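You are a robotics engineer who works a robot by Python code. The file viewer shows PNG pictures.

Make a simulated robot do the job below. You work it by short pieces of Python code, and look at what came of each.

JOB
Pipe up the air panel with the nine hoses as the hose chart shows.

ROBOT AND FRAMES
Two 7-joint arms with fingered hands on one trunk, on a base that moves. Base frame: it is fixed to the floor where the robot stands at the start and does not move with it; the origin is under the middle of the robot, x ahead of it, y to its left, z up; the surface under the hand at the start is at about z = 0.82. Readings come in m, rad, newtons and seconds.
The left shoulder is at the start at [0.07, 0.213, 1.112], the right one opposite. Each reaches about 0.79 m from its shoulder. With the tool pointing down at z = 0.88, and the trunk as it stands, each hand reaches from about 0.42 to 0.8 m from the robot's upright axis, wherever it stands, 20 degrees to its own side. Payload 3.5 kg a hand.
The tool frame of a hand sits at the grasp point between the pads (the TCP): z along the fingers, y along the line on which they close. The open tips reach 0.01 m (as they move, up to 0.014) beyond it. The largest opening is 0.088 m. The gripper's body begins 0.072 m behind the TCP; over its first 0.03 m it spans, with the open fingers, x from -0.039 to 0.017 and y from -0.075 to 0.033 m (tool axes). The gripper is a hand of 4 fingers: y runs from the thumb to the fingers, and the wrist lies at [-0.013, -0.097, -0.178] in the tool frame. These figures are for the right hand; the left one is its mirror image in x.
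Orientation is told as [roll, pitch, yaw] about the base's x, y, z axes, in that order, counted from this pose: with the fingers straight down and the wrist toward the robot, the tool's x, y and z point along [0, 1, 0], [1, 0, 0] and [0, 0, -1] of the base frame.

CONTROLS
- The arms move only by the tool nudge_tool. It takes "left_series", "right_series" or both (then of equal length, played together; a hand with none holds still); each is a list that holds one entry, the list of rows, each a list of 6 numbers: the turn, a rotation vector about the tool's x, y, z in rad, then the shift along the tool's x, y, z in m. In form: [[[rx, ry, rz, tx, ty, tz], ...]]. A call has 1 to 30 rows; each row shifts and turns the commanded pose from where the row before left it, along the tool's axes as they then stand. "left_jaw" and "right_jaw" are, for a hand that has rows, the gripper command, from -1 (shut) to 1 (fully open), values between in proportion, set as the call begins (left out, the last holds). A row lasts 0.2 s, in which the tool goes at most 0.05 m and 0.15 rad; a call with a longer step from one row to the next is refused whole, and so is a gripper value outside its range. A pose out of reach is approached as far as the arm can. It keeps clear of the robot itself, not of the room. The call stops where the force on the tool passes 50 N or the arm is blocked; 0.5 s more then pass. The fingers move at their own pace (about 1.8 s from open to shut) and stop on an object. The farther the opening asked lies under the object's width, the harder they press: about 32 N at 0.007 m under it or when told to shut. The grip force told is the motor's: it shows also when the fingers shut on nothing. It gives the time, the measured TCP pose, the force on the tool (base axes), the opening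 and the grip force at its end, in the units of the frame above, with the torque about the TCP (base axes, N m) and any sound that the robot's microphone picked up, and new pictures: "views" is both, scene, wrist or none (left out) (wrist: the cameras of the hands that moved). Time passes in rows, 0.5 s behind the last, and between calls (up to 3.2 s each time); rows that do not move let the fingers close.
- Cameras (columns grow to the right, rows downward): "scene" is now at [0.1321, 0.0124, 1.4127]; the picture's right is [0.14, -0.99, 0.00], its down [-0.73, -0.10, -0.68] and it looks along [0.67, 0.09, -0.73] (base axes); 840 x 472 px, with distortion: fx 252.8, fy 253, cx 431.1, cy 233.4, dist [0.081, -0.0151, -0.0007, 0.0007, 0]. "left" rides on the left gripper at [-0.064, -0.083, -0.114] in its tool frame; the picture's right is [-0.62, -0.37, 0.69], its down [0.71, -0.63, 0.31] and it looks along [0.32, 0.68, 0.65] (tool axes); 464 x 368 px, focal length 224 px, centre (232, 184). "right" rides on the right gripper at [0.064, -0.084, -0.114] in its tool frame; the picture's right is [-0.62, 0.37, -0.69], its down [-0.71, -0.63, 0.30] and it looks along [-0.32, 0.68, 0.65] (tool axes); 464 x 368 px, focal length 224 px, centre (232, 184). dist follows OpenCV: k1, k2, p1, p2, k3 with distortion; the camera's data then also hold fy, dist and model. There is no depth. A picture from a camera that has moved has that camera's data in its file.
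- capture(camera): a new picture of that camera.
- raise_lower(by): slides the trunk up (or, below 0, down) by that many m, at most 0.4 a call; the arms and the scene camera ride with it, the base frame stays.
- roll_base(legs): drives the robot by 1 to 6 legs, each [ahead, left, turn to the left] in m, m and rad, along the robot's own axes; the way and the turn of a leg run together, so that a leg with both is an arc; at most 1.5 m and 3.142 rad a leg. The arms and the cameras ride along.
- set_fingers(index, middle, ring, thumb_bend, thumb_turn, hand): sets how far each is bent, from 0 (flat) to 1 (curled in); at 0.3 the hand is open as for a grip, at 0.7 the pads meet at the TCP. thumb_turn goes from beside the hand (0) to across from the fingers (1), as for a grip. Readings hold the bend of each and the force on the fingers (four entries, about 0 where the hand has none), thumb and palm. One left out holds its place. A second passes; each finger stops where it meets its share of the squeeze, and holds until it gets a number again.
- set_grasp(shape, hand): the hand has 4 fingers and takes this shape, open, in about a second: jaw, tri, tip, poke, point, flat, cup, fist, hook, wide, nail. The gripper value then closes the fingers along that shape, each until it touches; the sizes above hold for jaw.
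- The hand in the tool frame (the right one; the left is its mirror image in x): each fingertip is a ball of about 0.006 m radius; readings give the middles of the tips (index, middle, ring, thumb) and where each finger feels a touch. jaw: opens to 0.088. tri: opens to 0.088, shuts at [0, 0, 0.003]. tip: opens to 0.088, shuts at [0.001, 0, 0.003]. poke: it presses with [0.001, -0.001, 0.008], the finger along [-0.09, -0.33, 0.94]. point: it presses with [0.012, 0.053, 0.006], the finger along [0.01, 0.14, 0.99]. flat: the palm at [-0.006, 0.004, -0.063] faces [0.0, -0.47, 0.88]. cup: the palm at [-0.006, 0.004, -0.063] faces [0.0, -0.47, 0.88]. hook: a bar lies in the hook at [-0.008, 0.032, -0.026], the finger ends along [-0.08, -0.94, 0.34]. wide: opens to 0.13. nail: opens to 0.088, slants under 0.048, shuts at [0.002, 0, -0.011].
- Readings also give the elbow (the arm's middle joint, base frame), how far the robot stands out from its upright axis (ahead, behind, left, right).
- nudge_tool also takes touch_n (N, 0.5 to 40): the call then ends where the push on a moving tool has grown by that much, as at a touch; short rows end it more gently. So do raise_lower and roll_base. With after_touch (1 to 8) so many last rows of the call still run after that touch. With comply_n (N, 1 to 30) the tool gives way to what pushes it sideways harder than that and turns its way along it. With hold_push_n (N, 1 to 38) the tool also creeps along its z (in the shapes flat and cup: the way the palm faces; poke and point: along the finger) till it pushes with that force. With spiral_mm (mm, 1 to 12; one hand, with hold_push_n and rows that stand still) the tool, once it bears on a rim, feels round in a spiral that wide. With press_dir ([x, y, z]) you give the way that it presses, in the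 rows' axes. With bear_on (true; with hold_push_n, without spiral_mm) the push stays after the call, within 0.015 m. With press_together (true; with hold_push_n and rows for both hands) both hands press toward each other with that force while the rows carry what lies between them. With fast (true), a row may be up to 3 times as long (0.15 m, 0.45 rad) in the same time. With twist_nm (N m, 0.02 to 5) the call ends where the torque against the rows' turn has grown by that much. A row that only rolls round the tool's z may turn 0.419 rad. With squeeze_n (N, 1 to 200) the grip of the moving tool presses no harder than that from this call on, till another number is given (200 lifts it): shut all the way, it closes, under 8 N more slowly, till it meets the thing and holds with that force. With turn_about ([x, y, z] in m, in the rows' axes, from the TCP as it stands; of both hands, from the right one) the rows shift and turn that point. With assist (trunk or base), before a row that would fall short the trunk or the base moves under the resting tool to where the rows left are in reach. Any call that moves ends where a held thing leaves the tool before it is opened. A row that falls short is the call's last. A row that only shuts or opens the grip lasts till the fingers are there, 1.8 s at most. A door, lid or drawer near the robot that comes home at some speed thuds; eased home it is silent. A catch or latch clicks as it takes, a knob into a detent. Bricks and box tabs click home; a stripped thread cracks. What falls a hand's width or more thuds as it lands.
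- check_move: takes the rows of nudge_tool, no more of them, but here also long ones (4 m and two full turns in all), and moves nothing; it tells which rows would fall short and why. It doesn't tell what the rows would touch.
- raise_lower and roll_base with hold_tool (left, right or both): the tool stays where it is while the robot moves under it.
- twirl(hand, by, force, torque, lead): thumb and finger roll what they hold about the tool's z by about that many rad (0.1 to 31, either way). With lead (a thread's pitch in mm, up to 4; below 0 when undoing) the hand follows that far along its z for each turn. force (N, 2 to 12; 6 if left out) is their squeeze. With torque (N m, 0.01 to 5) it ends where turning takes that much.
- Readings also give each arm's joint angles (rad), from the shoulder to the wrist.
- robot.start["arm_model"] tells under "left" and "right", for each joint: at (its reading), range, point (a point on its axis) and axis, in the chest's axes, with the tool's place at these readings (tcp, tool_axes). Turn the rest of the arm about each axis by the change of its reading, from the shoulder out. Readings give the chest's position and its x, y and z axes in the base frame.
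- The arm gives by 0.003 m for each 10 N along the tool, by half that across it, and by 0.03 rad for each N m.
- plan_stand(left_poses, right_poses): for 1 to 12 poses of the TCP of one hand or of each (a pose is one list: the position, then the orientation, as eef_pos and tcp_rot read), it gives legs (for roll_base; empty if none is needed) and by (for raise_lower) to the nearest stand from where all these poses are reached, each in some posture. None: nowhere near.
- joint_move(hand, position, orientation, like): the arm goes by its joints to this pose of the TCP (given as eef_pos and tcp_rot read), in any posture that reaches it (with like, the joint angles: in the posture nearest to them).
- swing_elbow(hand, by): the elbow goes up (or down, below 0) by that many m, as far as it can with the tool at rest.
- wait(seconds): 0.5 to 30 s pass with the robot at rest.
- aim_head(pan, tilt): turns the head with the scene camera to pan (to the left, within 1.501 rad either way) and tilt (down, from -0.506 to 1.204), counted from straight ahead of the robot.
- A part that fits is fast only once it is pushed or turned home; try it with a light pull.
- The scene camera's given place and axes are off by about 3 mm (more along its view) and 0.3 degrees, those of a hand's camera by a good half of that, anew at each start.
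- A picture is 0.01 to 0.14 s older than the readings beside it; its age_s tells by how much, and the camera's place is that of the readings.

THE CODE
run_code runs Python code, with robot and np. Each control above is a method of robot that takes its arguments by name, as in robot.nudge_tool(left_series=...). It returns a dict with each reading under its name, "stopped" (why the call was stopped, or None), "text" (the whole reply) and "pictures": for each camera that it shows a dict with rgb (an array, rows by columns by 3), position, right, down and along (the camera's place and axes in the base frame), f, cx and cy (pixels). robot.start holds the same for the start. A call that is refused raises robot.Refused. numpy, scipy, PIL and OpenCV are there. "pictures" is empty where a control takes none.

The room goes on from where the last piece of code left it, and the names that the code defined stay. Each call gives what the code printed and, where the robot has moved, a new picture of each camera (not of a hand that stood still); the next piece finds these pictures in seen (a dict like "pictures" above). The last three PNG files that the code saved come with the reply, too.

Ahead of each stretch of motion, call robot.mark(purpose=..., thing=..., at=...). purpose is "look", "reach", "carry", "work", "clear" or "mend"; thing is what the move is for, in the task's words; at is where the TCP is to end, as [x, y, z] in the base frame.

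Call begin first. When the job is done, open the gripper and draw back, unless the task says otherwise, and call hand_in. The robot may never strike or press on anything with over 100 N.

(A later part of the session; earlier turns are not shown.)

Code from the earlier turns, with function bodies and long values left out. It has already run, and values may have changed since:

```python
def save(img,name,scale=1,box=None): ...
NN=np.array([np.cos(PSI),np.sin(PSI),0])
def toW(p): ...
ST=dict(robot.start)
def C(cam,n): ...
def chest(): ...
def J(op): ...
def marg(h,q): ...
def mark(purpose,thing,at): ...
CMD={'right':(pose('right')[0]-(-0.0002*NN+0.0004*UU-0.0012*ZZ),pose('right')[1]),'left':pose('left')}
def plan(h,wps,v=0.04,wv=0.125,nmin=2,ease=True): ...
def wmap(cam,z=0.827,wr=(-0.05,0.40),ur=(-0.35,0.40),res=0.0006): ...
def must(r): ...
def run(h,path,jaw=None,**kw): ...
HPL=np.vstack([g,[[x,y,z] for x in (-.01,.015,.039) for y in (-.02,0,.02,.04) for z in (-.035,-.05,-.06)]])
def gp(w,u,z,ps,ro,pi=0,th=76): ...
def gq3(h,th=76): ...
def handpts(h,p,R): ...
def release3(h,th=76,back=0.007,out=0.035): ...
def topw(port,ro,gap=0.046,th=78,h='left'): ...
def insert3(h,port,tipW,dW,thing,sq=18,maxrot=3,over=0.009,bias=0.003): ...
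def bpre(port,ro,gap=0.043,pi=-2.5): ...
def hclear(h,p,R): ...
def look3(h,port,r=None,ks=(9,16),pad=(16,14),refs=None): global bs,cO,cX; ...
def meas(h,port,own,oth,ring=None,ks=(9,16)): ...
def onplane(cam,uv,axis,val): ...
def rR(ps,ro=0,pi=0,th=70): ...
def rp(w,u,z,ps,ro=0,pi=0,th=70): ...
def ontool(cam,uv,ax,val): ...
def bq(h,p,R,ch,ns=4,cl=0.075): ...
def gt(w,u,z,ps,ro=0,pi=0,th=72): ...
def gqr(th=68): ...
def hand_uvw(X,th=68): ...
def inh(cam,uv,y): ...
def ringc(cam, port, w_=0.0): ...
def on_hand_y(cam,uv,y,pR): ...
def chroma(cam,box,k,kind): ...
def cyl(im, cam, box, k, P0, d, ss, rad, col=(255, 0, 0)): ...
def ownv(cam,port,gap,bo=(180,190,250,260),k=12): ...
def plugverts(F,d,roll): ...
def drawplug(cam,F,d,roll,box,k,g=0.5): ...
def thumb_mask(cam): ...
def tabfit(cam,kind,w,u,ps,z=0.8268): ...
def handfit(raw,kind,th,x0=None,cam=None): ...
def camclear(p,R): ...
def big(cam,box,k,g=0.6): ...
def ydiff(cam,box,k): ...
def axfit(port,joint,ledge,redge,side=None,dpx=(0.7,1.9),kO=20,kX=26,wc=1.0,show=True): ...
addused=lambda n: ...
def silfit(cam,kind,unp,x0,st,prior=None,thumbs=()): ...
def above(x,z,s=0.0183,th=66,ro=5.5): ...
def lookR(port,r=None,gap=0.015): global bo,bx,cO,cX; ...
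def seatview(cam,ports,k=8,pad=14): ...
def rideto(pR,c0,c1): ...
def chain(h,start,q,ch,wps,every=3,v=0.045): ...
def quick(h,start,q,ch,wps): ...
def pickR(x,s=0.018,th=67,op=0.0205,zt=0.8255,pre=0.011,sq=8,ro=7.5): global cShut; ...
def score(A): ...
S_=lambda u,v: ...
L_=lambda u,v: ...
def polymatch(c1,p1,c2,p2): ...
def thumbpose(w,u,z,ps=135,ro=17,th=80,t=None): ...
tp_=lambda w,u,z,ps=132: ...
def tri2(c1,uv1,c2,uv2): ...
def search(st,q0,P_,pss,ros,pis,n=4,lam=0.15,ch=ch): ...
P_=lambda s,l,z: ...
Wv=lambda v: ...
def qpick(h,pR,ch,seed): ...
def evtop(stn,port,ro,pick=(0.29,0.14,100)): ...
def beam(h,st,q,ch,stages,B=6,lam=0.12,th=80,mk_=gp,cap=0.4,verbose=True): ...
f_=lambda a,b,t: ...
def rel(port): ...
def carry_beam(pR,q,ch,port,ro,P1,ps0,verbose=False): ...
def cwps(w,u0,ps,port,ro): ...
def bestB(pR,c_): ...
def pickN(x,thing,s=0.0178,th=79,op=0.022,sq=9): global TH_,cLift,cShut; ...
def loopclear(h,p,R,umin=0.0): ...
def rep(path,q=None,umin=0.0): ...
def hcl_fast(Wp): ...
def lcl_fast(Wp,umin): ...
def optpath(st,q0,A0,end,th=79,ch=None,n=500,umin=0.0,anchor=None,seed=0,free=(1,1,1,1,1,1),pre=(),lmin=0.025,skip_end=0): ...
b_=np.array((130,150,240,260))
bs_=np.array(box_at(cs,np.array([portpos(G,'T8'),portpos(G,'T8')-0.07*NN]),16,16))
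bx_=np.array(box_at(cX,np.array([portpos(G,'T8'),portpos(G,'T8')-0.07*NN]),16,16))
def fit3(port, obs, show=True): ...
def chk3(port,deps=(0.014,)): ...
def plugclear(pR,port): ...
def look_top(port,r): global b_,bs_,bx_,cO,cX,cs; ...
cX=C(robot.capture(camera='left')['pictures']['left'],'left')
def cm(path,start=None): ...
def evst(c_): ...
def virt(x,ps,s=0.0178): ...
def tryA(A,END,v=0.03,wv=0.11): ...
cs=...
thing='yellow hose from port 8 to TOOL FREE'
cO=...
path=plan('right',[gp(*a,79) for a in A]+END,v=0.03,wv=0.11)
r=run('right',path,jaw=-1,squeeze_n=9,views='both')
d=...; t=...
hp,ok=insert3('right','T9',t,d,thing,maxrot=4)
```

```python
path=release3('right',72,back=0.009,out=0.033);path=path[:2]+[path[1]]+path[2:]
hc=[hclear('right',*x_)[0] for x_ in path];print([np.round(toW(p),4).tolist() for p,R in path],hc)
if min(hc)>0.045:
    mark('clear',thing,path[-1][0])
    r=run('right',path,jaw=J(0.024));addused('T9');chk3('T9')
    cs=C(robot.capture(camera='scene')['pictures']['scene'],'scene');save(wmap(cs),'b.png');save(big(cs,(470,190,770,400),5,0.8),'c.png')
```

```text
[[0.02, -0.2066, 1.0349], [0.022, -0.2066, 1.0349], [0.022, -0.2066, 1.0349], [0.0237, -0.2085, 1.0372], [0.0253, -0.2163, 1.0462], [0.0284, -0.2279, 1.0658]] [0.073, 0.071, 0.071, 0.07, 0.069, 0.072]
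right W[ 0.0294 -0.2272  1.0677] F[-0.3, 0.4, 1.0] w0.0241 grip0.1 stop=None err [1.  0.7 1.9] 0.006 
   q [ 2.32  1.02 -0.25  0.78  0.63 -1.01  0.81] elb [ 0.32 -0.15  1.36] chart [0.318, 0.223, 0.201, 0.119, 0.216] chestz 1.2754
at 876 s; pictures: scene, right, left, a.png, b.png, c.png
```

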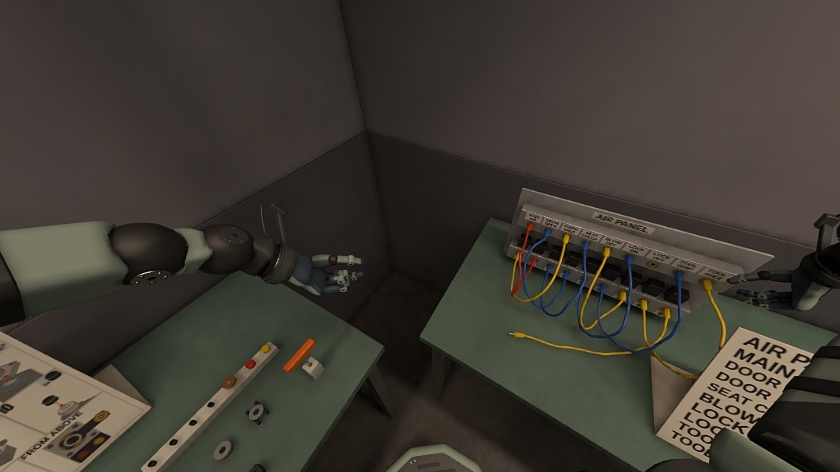

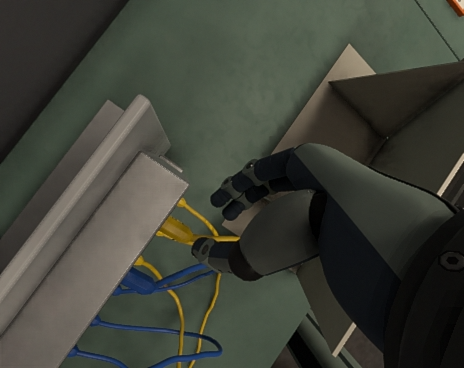

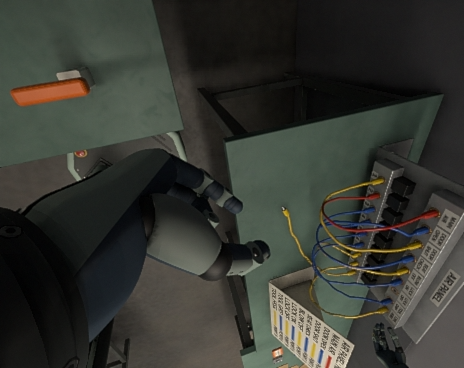

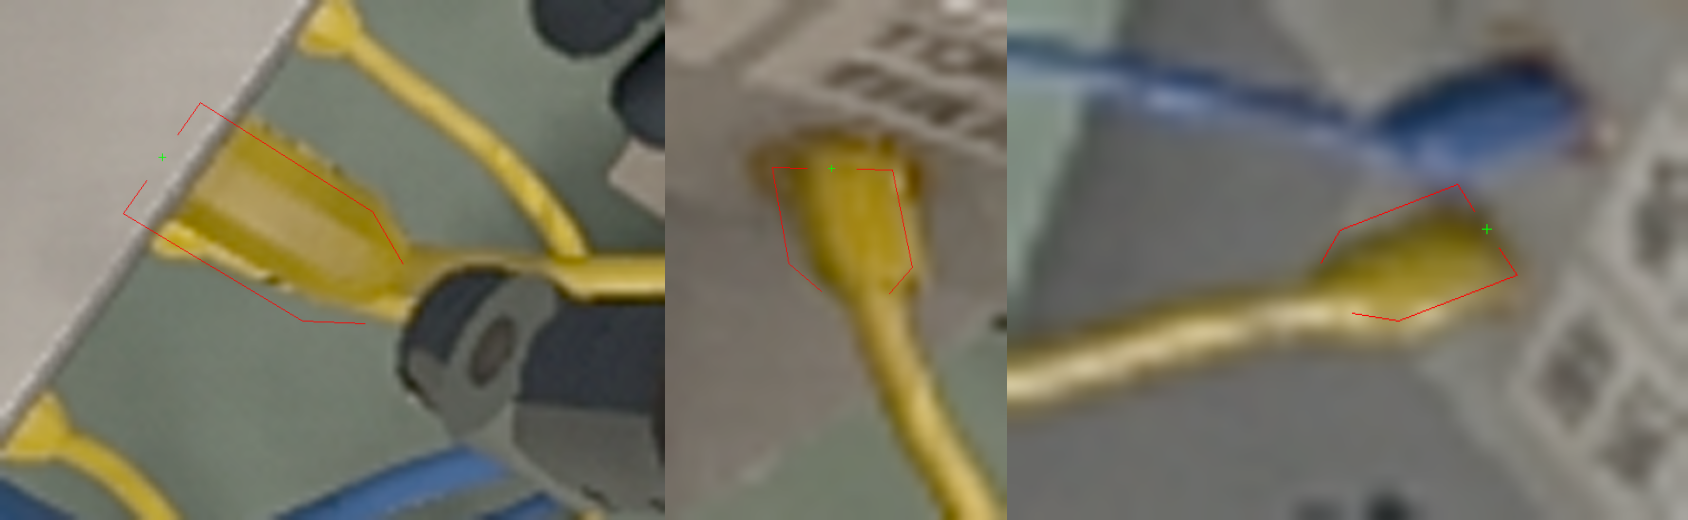

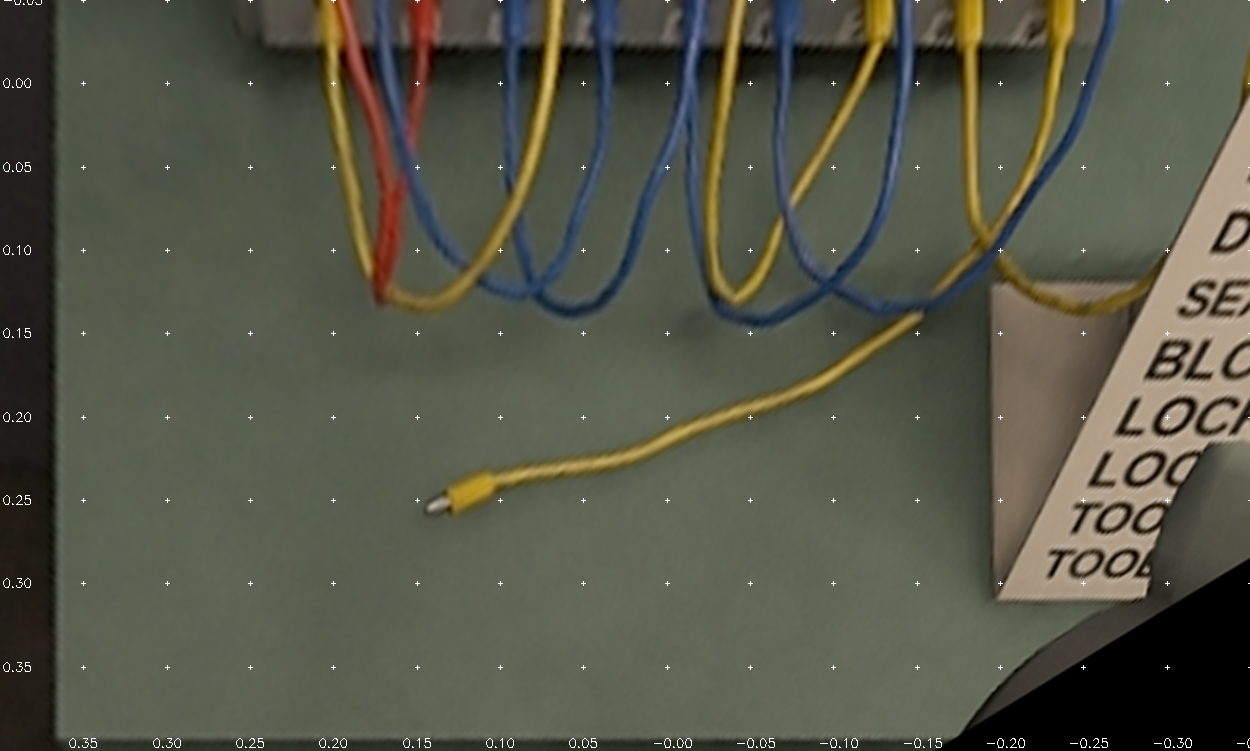

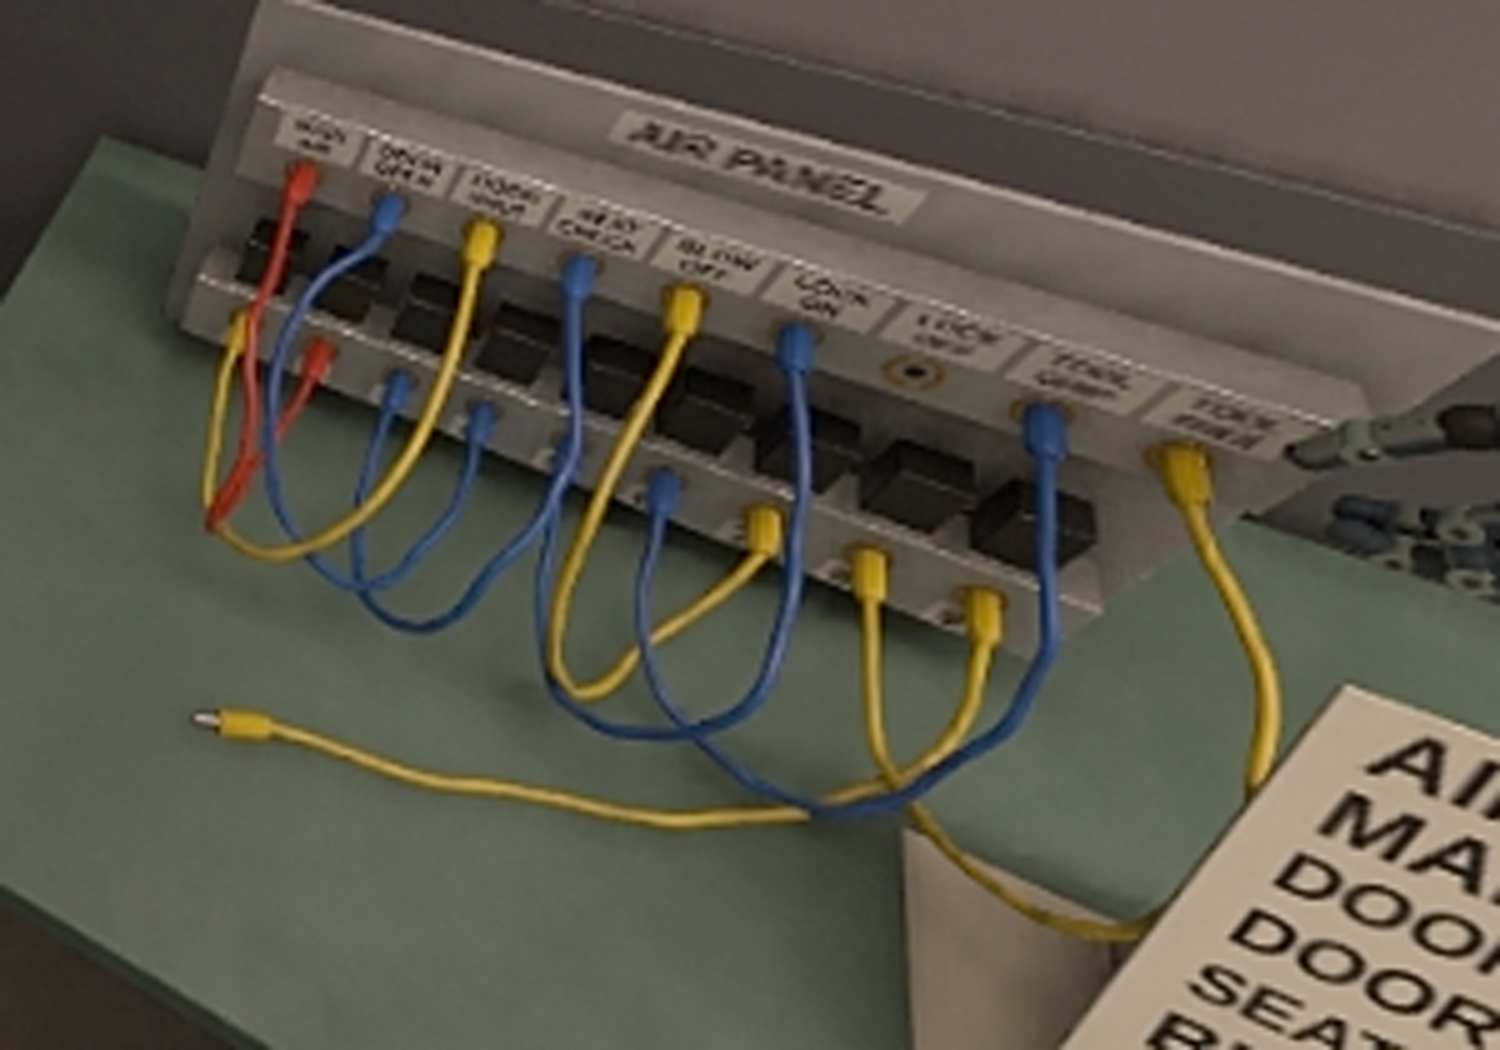

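```python
cO=C(seen['right'],'right')
save(big(cO,(100,70,200,170),8,0.7),'a.png');save(big(cs,(740,235,790,285),16,0.7),'b.png')
ch=chest();q0=np.array(ST['right_joint angles'])
for port,ro in (('T5',64),('T6',45),('T9',40),('T7',30),('T7',25),('T7',20),('T7',15),('T7',10),('T7',0)):
    pR=topw(port,ro,0.012,79,'right');q,e=qpick('right',pR,ch,[2.3,0.8,0,1.2,0.7,-0.5,1.0]);cam=toW(pR[0]+pR[1]@np.array([0.064,-0.084,-0.114]))
    print(port,ro,np.round(q,2),round(marg('right',q),2),'T8',plugclear(pR,'T8'),'T6',plugclear(pR,'T6'),'cam',cam,'hand',hclear('right',*pR))
print(np.round(HPL,3).tolist())
```

```text
T5 64 [ 2.19  1.1   0.28  1.15  0.43 -0.72  1.13] 0.77 T8 0.043 T6 0.006 cam [-0.026  -0.0771  1.1596] hand (0.128, -0.026)
T6 45 [ 2.28  0.95  0.1   1.16  0.62 -0.63  1.06] 0.69 T8 0.031 T6 0.034 cam [-0.0257 -0.0805  1.1776] hand (0.101, -0.026)
T9 40 [ 2.23  1.06 -0.11  0.84  0.55 -0.84  0.82] 0.74 T8 0.069 T6 0.16 cam [-0.0257 -0.2174  1.1797] hand (0.084, -0.026)
T7 30 [ 2.26  0.85 -0.02  1.14  0.71 -0.57  1.02] 0.71 T8 0.01 T6 0.064 cam [-0.0257 -0.091   1.1804] hand (0.086, -0.026)
T7 25 [ 2.23  0.79 -0.02  1.15  0.75 -0.54  1.04] 0.72 T8 0.014 T6 0.061 cam [-0.0257 -0.0779  1.1791] hand (0.089, -0.026)
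T7 20 [ 2.2   0.73 -0.03  1.16  0.79 -0.51  1.06] 0.68 T8 0.018 T6 0.058 cam [-0.0257 -0.0649  1.1766] hand (0.092, -0.026)
T7 15 [ 2.16  0.67 -0.04  1.15  0.83 -0.49  1.08] 0.64 T8 0.022 T6 0.055 cam [-0.0258 -0.0522  1.173 ] hand (0.096, -0.026)
T7 10 [ 2.11  0.61 -0.05  1.14  0.87 -0.48  1.1 ] 0.6 T8 0.027 T6 0.052 cam [-0.0259 -0.0398  1.1683] hand (0.101, -0.026)
T7 0 [ 2.01  0.5  -0.07  1.1   0.95 -0.48  1.13] 0.51 T8 0.035 T6 0.046 cam [-0.0261 -0.0166  1.1557] hand (0.108, -0.026)
[[-0.017, -0.075, -0.072], [-0.017, -0.075, -0.085], [-0.017, -0.075, -0.102], [0.01, -0.075, -0.072], [0.01, -0.075, -0.085], [0.01, -0.075, -0.102], [0.039, -0.075, -0.072], [0.039, -0.075, -0.085], [0.039, -0.075, -0.102], [-0.017, -0.057, -0.072], [-0.017, -0.057, -0.085], [-0.017, -0.057, -0.102], [0.01, -0.057, -0.072], [0.01, -0.057, -0.085], [0.01, -0.057, -0.102], [0.039, -0.057, -0.072], [0.039, -0.057, -0.085], [0.039, -0.057, -0.102], [-0.017, -0.039, -0.072], [-0.017, -0.039, -0.085], [-0.017, -0.039, -0.102], [0.01, -0.039, -0.072], [0.01, -0.039, -0.085], [0.01, -0.039, -0.102], [0.039, -0.039, -0.072], [0.039, -0.039, -0.085], [0.039, -0.039, -0.102], [-0.017, -0.021, -0.072], [-0.017, -0.021, -0.085], [-0.017, -0.021, -0.102], [0.01, -0.021, -0.072], [0.01, -0.021, -0.085], [0.01, -0.021, -0.102], [0.039, -0.021, -0.072], [0.039, -0.021, -0.085], [0.039, -0.021, -0.102], [-0.017, -0.003, -0.072], [-0.017, -0.003, -0.085], [-0.017, -0.003, -0.102], [0.01, -0.003, -0.072], [0.01, -0.003, -0.085], [0.01, -0.003, -0.102], [0.039, -0.003, -0.072], [0.039, -0.003, -0.085], [0.039, -0.003, -0.102], [-0.017, 0.015, -0.072], [-0.017, 0.015, -0.085], [-0.017, 0.015, -0.102], [0.01, 0.015, -0.072], [0.01, 0.015, -0.085], [0.01, 0.015, -0.102], [0.039, 0.015, -0.072], [0.039, 0.015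, -0.085], [0.039, 0.015, -0.102], [-0.017, 0.033, -0.072], [-0.017, 0.033, -0.085], [-0.017, 0.033, -0.102], [0.01, 0.033, -0.072], [0.01, 0.033, -0.085], [0.01, 0.033, -0.102], [0.039, 0.033, -0.072], [0.039, 0.033, -0.085], [0.039, 0.033, -0.102], [-0.01, -0.02, -0.035], [-0.01, -0.02, -0.05], [-0.01, -0.02, -0.06], [-0.01, 0.0, -0.035], [-0.01, 0.0, -0.05], [-0.01, 0.0, -0.06], [-0.01, 0.02, -0.035], [-0.01, 0.02, -0.05], [-0.01, 0.02, -0.06], [-0.01, 0.04, -0.035], [-0.01, 0.04, -0.05], [-0.01, 0.04, -0.06], [0.015, -0.02, -0.035], [0.015, -0.02, -0.05], [0.015, -0.02, -0.06], [0.015, 0.0, -0.035], [0.015, 0.0, -0.05], [0.015, 0.0, -0.06], [0.015, 0.02, -0.035], [0.015, 0.02, -0.05], [0.015, 0.02, -0.06], [0.015, 0.04, -0.035], [0.015, 0.04, -0.05], [0.015, 0.04, -0.06], [0.039, -0.02, -0.035], [0.039, -0.02, -0.05], [0.039, -0.02, -0.06], [0.039, 0.0, -0.035], [0.039, 0.0, -0.05], [0.039, 0.0, -0.06], [0.039, 0.02, -0.035], [0.039, 0.02, -0.05], [0.039, 0.02, -0.06], [0.039, 0.04, -0.035], [0.039, 0.04, -0.05], [0.039, 0.04, -0.06]]
at 876 s; pictures: a.png, b.png
```

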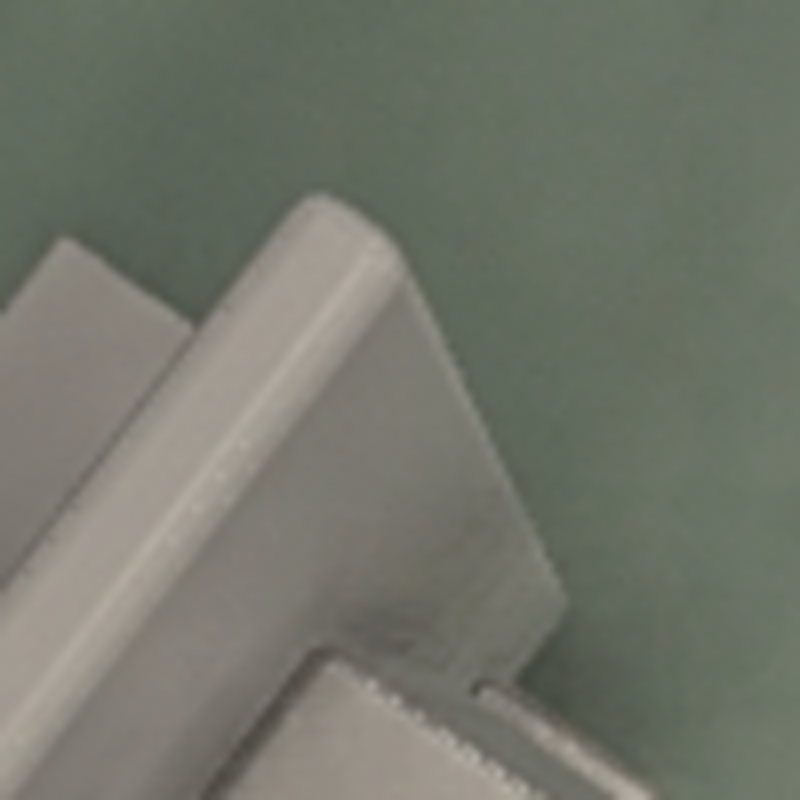

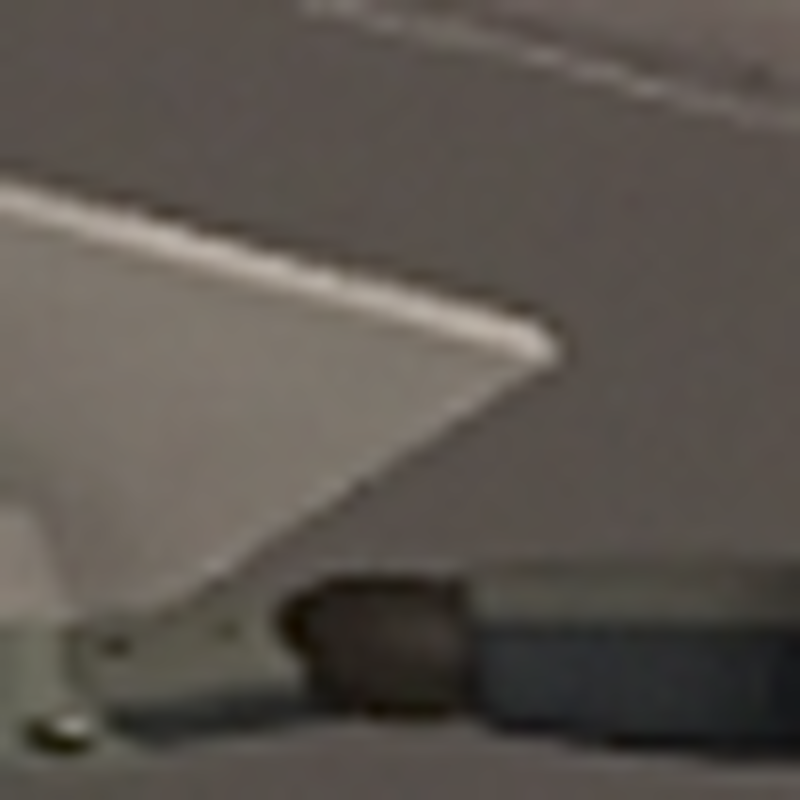

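```python
print(tri2(cO,(149.0,100.2),cs,(774.2,256.7)))
HOV=gp(0.243,0.113,0.853,110,0,0,79);first=gp(0.045,-0.2,1.105,0,36,-2,79)
A=optpath(CMD['right'],q0,[(0.08,-0.10,1.11,12,27,-10),(0.22,0.04,1.05,55,18,-8),(0.265,0.11,0.92,98,4,0)],[HOV],umin=-0.16,pre=[first],skip_end=2,n=350,lmin=0.03,free=(0.7,0.7,0.7,1,1,0.5))
path=plan('right',[first]+[gp(*a,79) for a in A]+[HOV],v=0.045,wv=0.13);res=rep(path,umin=-0.16)
print([round(float(lcl_fast(toW(handpts('right',*x_)),-0.16)),3) for x_ in path]);print([hclear('right',*x_)[0] for x_ in path]);print(cm(path))
```

```text
(array([-0.0371, -0.2609,  1.1177]), 0.0003)
-0.349 (0.33, 0.069, 0.031, 0.242, 2.36, 0.64, [1.83, 0.45, -0.17, 2.04, -0.47, 0.8, -0.38])
[[0.072, -0.084, 1.11, 42.343, 26.127, -11.403], [0.188, 0.057, 1.04, 56.164, 22.121, -16.888], [0.27, 0.167, 0.921, 96.17, 4.627, -12.303]]
22 [ 1.83  0.45 -0.17  2.04 -0.47  0.8  -0.38] (0.33, 0.216, 0.0) hand-chart 0.069 cam 0.224 loops 0.0
[0.114, 0.107, 0.104, 0.107, 0.112, 0.118, 0.113, 0.115, 0.137, 0.163, 0.098, 0.058, 0.042, 0.041, 0.038, 0.034, 0.032, 0.027, 0.014, -0.001, -0.018, -0.026]
[0.069, 0.069, 0.072, 0.077, 0.082, 0.088, 0.097, 0.109, 0.117, 0.133, 0.157, 0.186, 0.214, 0.242, 0.269, 0.293, 0.313, 0.326, 0.323, 0.293, 0.253, 0.235]
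every row is in reach
right fingertips at the last pose, as now bent (base frame): [[0.562, 0.467, 0.855], [0.565, 0.452, 0.852], [0.547, 0.424, 0.899], [0.528, 0.45, 0.855]]
at 876 s; pictures: scene
```

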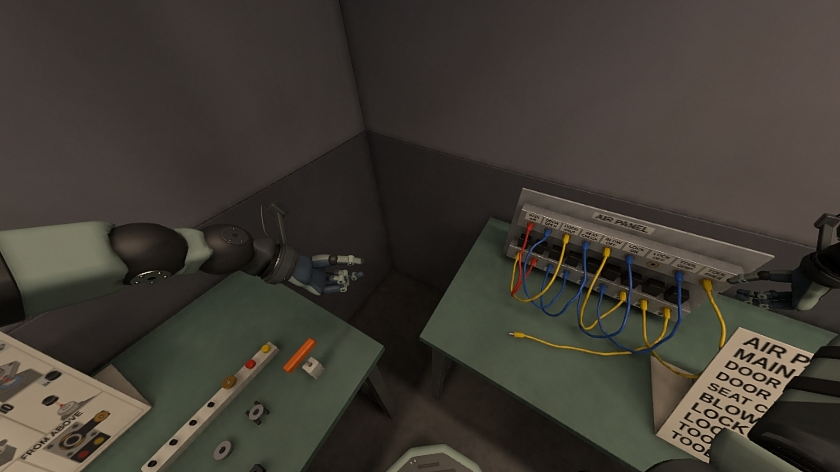

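```python
A=[(0.075,-0.085,1.11,36,26,-10),(0.20,0.05,1.045,62,20,-14),(0.275,0.125,0.925,98,4,-7)]
pathA=plan('right',[first]+[gp(*a,79) for a in A]+[HOV],v=0.045,wv=0.13);resA=rep(pathA,umin=-0.16)
print([round(float(lcl_fast(toW(handpts('right',*x_)),-0.16)),3) for x_ in pathA]);print(cm(pathA).split('\n')[0])
RO=12;END7=[gp(0.085,-0.098,1.05,0,RO,0,79),topw('T7',RO,0.049,79,'right')]
st=gp(0.243,0.113,0.84,110,0,0,80)
B=optpath(st,resA[0],[(0.275,0.085,0.90,95,3,-5),(0.25,0.0,1.0,55,12,-10),(0.16,-0.07,1.055,18,12,-6)],END7,umin=-0.16,anchor=np.array([0.03,-0.2,0.8884]),skip_end=3,n=300,lmin=0.0,free=(0.5,0.5,0.5,0.7,1,0.7))
```

```text
20 [ 1.84  0.61 -0.05  2.04 -0.38  0.78 -0.5 ] (0.18, 0.216, 0.0) hand-chart 0.068 cam 0.224 loops 0.0
[0.114, 0.107, 0.106, 0.11, 0.115, 0.123, 0.122, 0.14, 0.166, 0.148, 0.097, 0.058, 0.057, 0.054, 0.047, 0.039, 0.023, 0.007, -0.015, -0.026]
every row is in reach
-0.23 (0.33, 0.054, 0.0, 0.212, 2.25, 0.44, [2.28, 0.57, -0.22, 1.43, 0.69, -0.42, 1.28])
[[0.279, 0.084, 0.882, 97.124, 18.798, -1.372], [0.247, -0.003, 0.968, 59.054, 32.635, -11.493], [0.139, -0.071, 1.039, 10.444, 13.157, -7.519]]
at 876 s; pictures: scene
```

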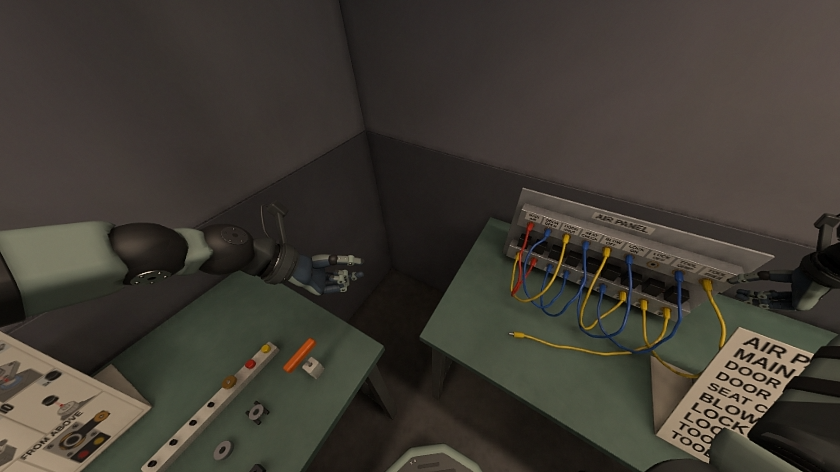

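```python
thing='yellow hose from port 9 to LOCK OFF'
mark('reach',thing,HOV[0])
r=must(run('right',pathA,jaw=J(0.0215),views='both'))
cO=C(r['pictures']['right'],'right')
x=tabfit(cO,'yellow',0.250,0.130,113)
cX=C(robot.capture(camera='left')['pictures']['left'],'left');save(big(cX,(240,150,420,330),5,0.7),'b.png')
```

```text
right W[0.2432 0.1137 0.8574] F[0.6, 0.8, -0.4] w0.0211 grip0.0 stop=None err [1.  1.2 2. ] 0.004 
   q [ 1.84  0.63 -0.05  2.05 -0.38  0.79 -0.52] elb [ 0.28 -0.02  1.31] chart [0.309, 0.238, 0.238, 0.259, 0.336] chestz 1.2749
front face [  0.2514   0.131  114.66   -11.0014] cost 8.6
at 881 s; pictures: scene, right, a.png, b.png
```

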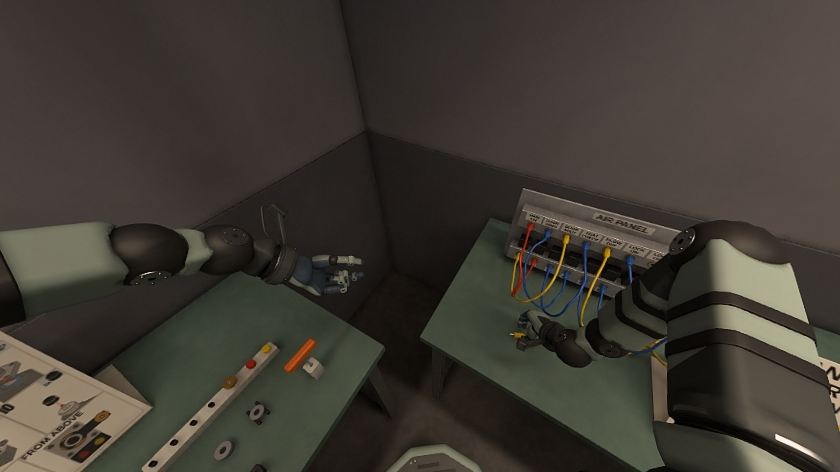

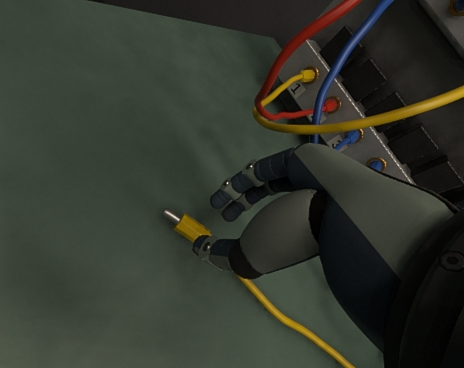

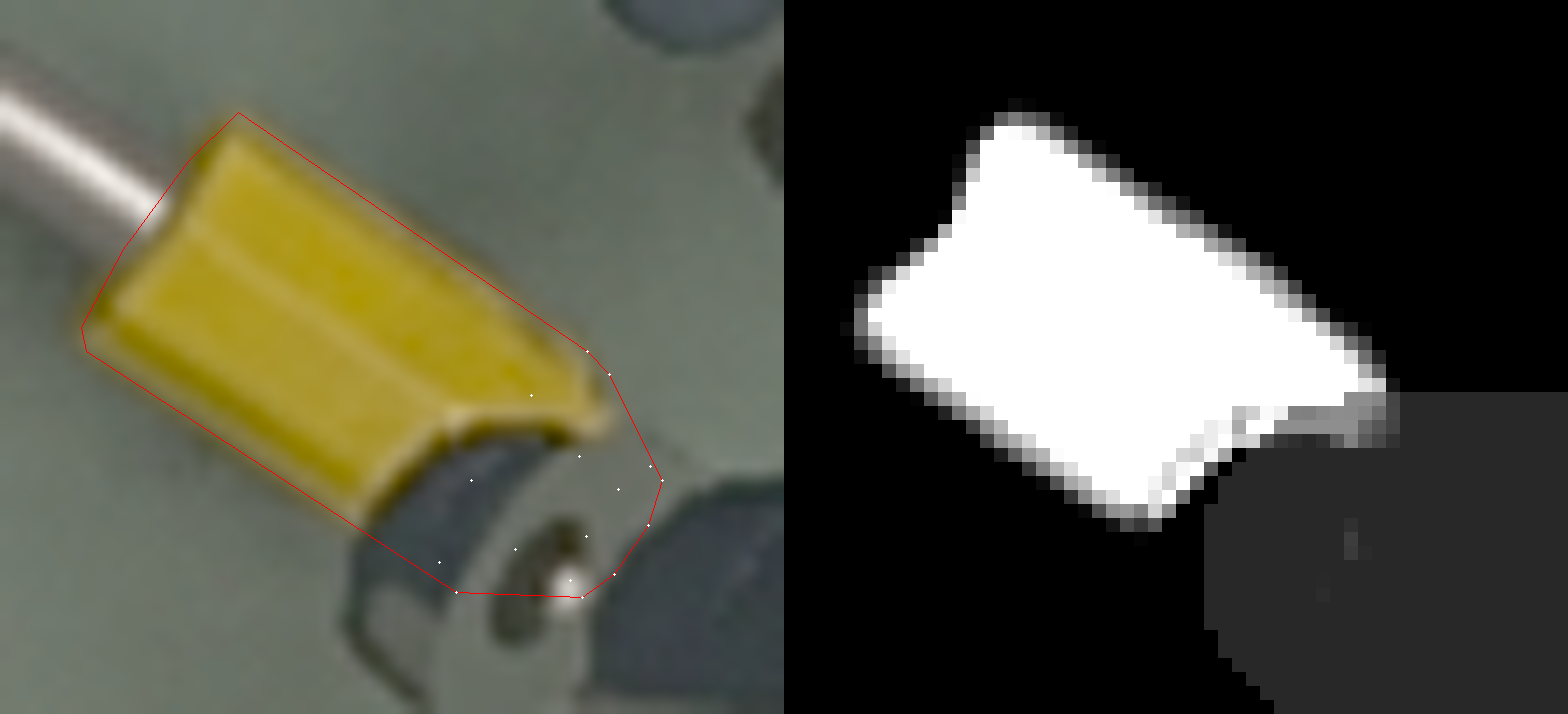

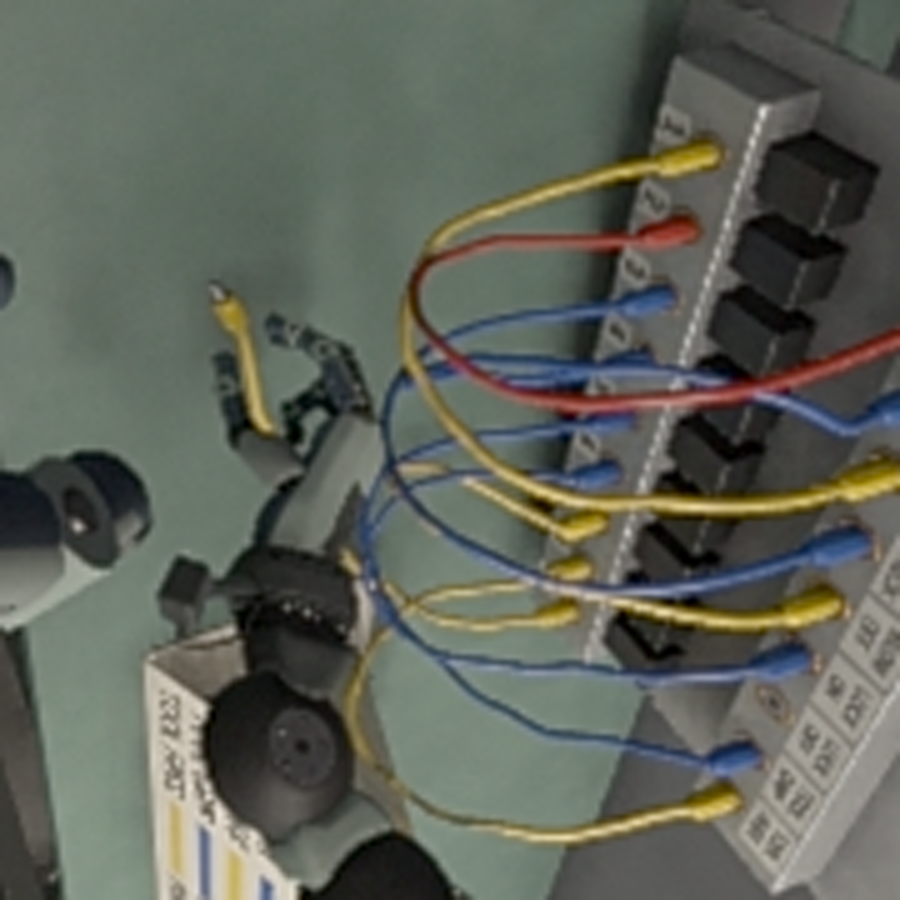

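```python
r=pickN(virt(x,112),thing,th=80,op=0.0215)
```

```text
right W[0.2422 0.1143 0.8393] F[-0.3, -0.5, -0.8] w0.0211 grip0.1 stop=None err [-0.4  0.4 -0.6] 0.005 
   q [ 1.77  0.61 -0.03  1.99 -0.4   0.78 -0.54] elb [ 0.27 -0.01  1.3 ] chart [0.301, 0.233, 0.233, 0.255, 0.332] chestz 1.2749
   above [[0.2293, 0.1273, 0.8377], [0.2241, 0.1155, 0.8341], [0.2587, 0.108, 0.8371]] 0.0211
right W[0.2432 0.1144 0.8313] F[0.1, -0.7, 1.2] w0.0212 grip0.1 stop=stopped in row 4 (right hand): the force on the tool changed by as much as was asked; the commanded pose now lies on the row's line, as far along as the tool got err [0.5 0.5 2.9] 0.006 
   q [ 1.74  0.6  -0.02  1.97 -0.41  0.78 -0.54] elb [ 0.27 -0.01  1.29] chart [0.297, 0.231, 0.231, 0.254, 0.332] chestz 1.2749
   down [[0.2301, 0.1274, 0.8297], [0.2261, 0.1148, 0.8272], [0.2596, 0.1081, 0.8291]]
right W[0.2433 0.1144 0.8316] F[-0.6, -0.4, 0.1] w0.0101 grip9.0 stop=None 
   q [ 1.74  0.6  -0.02  1.97 -0.41  0.78 -0.54] elb [ 0.27 -0.01  1.29] chart [0.297, 0.231, 0.231, 0.254, 0.332] chestz 1.2749
   tips [0.0074, 0.0099, 0.0029] [-0.0007, -0.0119, 0.0019] ff [3.8, 3.5, 0.0, 0.0, 7.4, 0.1] touch [[0.0068, 0.0059, 0.003], [-0.0064, 0.0059, 0.0038], None, [-0.0004, -0.0071, 0.0022]] t 884.8
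   gq3 (out,fwd) [(0.2, -0.6), (0.1, 1.0), (0.2, 0.3)] ff [3.8, 3.5, 0.0, 0.0, 7.4, 0.1] tips [[7.4, 9.9, 2.9], [-7.4, 10.2, 3.5], [-0.7, -11.9, 1.9]] w 0.0101 grip 9.0
right W[0.2422 0.1144 0.8475] F[0.1, 0.1, 0.1] w0.0100 grip8.9 stop=None err [-0.9 -0.   2.2] 0.002 
   q [ 1.8   0.61 -0.04  2.01 -0.4   0.77 -0.54] elb [ 0.27 -0.02  1.3 ] chart [0.305, 0.234, 0.234, 0.256, 0.333] chestz 1.2749
   gq3 (out,fwd) [(0.1, 0.0), (-1.6, 1.6), (-0.3, 1.3)] ff [3.9, 3.3, 0.1, 0.0, 7.3, 0.0] tips [[7.4, 9.9, 2.9], [-7.4, 10.2, 3.5], [-0.7, -11.9, 1.9]] w 0.01 grip 8.9
at 886 s; pictures: scene, right, a.png
```

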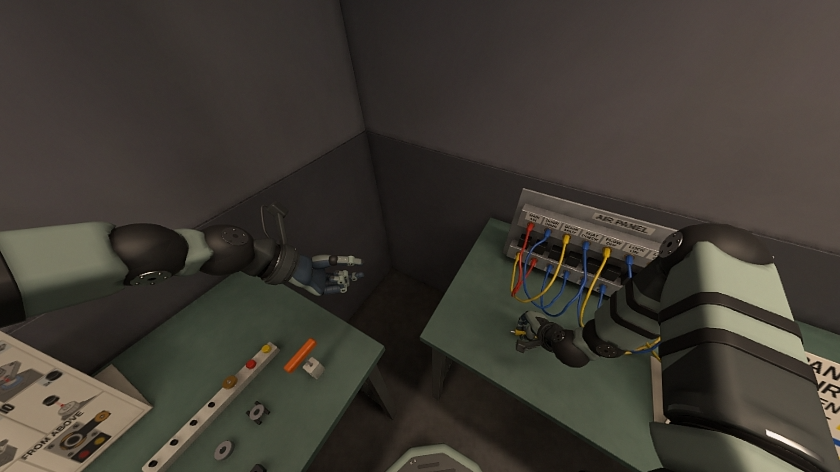

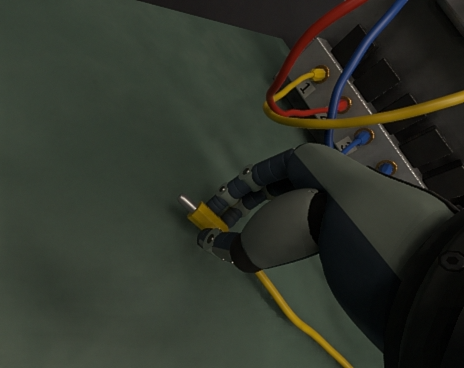

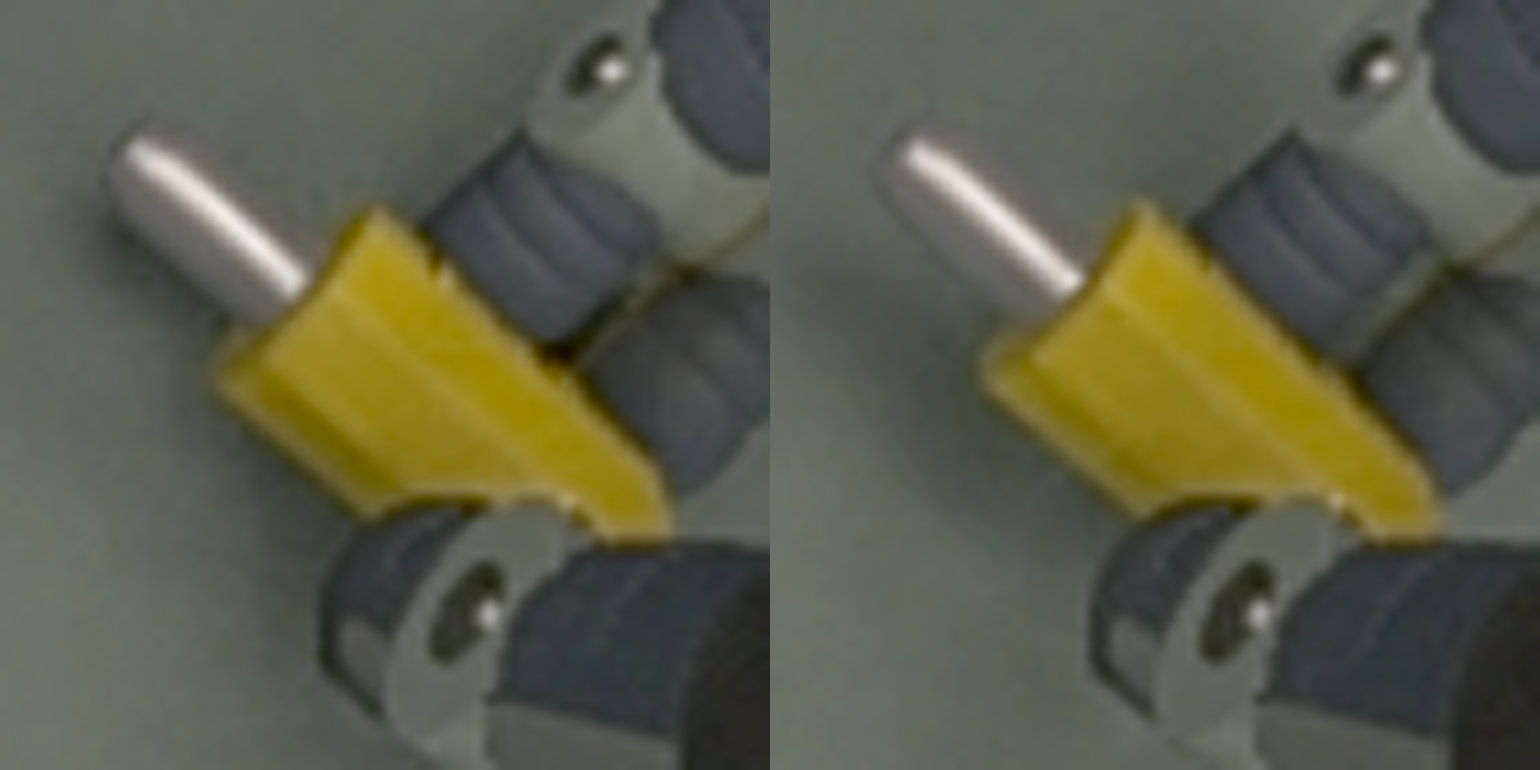

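```python
B=[(0.275,0.082,0.885,98,14,-1),(0.255,-0.003,0.975,58,26,-10),(0.15,-0.075,1.052,12,14,-7)]
END7=[gp(0.08,-0.098,1.047,1,RO,0,79),topw('T7',RO,0.048,79,'right')]
path=tryA(B,END7);res=rep(path,umin=-0.16)
print([round(float(lcl_fast(toW(handpts('right',*x_)),-0.16)),3) for x_ in path]);print([plugclear(x_,'T8') for x_ in path[-8:]],[plugclear(x_,'T6') for x_ in path[-8:]]);print([hclear('right',*x_)[0] for x_ in path]);print(cm(path))
print([round(float(np.linalg.norm(toW(p)-np.array([0.03,-0.2,0.8884]))),3) for p,R in path])
```

```text
[(0.275, 0.082, 0.885, 98, 14, -1), (0.255, -0.003, 0.975, 58, 26, -10), (0.15, -0.075, 1.052, 12, 14, -7)] [0.46, 0.39, 0.34, 0.31, 0.29, 0.27, 0.26, 0.26, 0.27, 0.28, 0.3, 0.29, 0.3, 0.32, 0.31, 0.31, 0.33, 0.37, 0.43, 0.49, 0.57, 0.66, 0.7] 0.051
23 [ 2.27  0.55 -0.26  1.43  0.64 -0.45  1.31] (0.26, 0.213, 0.0) hand-chart 0.051 cam 0.214 loops 0.0
[-0.018, -0.005, 0.005, 0.008, 0.01, 0.01, 0.011, 0.01, 0.019, 0.028, 0.037, 0.048, 0.055, 0.06, 0.062, 0.07, 0.082, 0.081, 0.06, 0.029, -0.01, -0.034, -0.061]
[0.116, 0.106, 0.097, 0.084, 0.072, 0.06, 0.042, 0.034] [0.112, 0.112, 0.109, 0.1, 0.091, 0.081, 0.067, 0.06]
[0.236, 0.237, 0.233, 0.224, 0.21, 0.194, 0.177, 0.162, 0.147, 0.134, 0.123, 0.115, 0.109, 0.102, 0.096, 0.089, 0.079, 0.07, 0.06, 0.051, 0.055, 0.066, 0.071]
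every row is in reach
right fingertips at the last pose, as now bent (base frame): [[0.724, 0.212, 1.029], [0.71, 0.214, 1.026], [0.685, 0.219, 1.08], [0.719, 0.234, 1.033]]
[0.381, 0.38, 0.377, 0.37, 0.361, 0.351, 0.342, 0.333, 0.324, 0.316, 0.309, 0.302, 0.294, 0.286, 0.277, 0.267, 0.257, 0.244, 0.227, 0.209, 0.195, 0.18, 0.174]
at 886 s; pictures: scene
```

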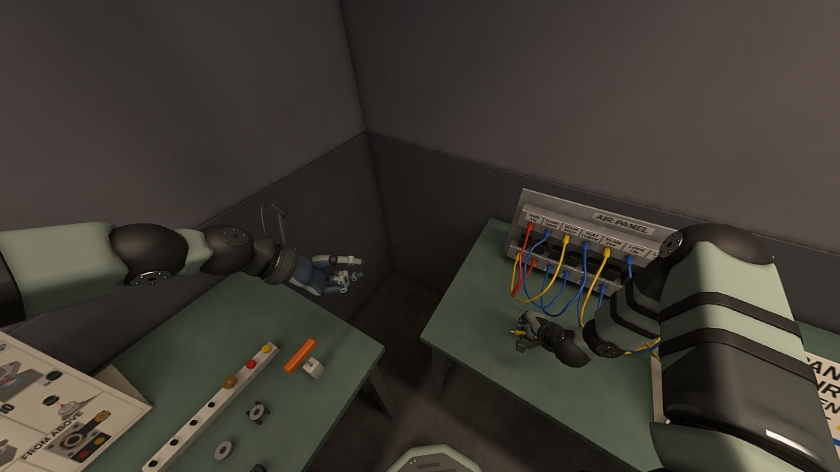

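```python
mark('carry',thing,path[-1][0])
r=run('right',path,views='both');gq3('right',80)
if not r['stopped']: look_top('T7',r)
```

```text
right W[ 0.0475 -0.0986  1.033 ] F[-0.2, 0.5, -0.2] w0.0110 grip8.7 stop=None err [-1.3  2.4  2.3] 0.005 
   q [ 2.28  0.54 -0.27  1.44  0.63 -0.45  1.31] elb [ 0.31 -0.03  1.41] chart [0.401, 0.266, 0.214, 0.145, 0.228] chestz 1.2741
   gq3 (out,fwd) [(-0.3, -1.1), (-0.4, 2.4), (-0.5, 0.9)] ff [3.9, 3.3, 0.1, 0.0, 7.4, 0.0] tips [[7.4, 9.9, 2.9], [-8.2, 9.8, 3.1], [-0.7, -11.9, 1.9]] w 0.011 grip 8.7
own port px [249. 216.]
at 891 s; pictures: scene, right, a.png, b.png, c.png
```

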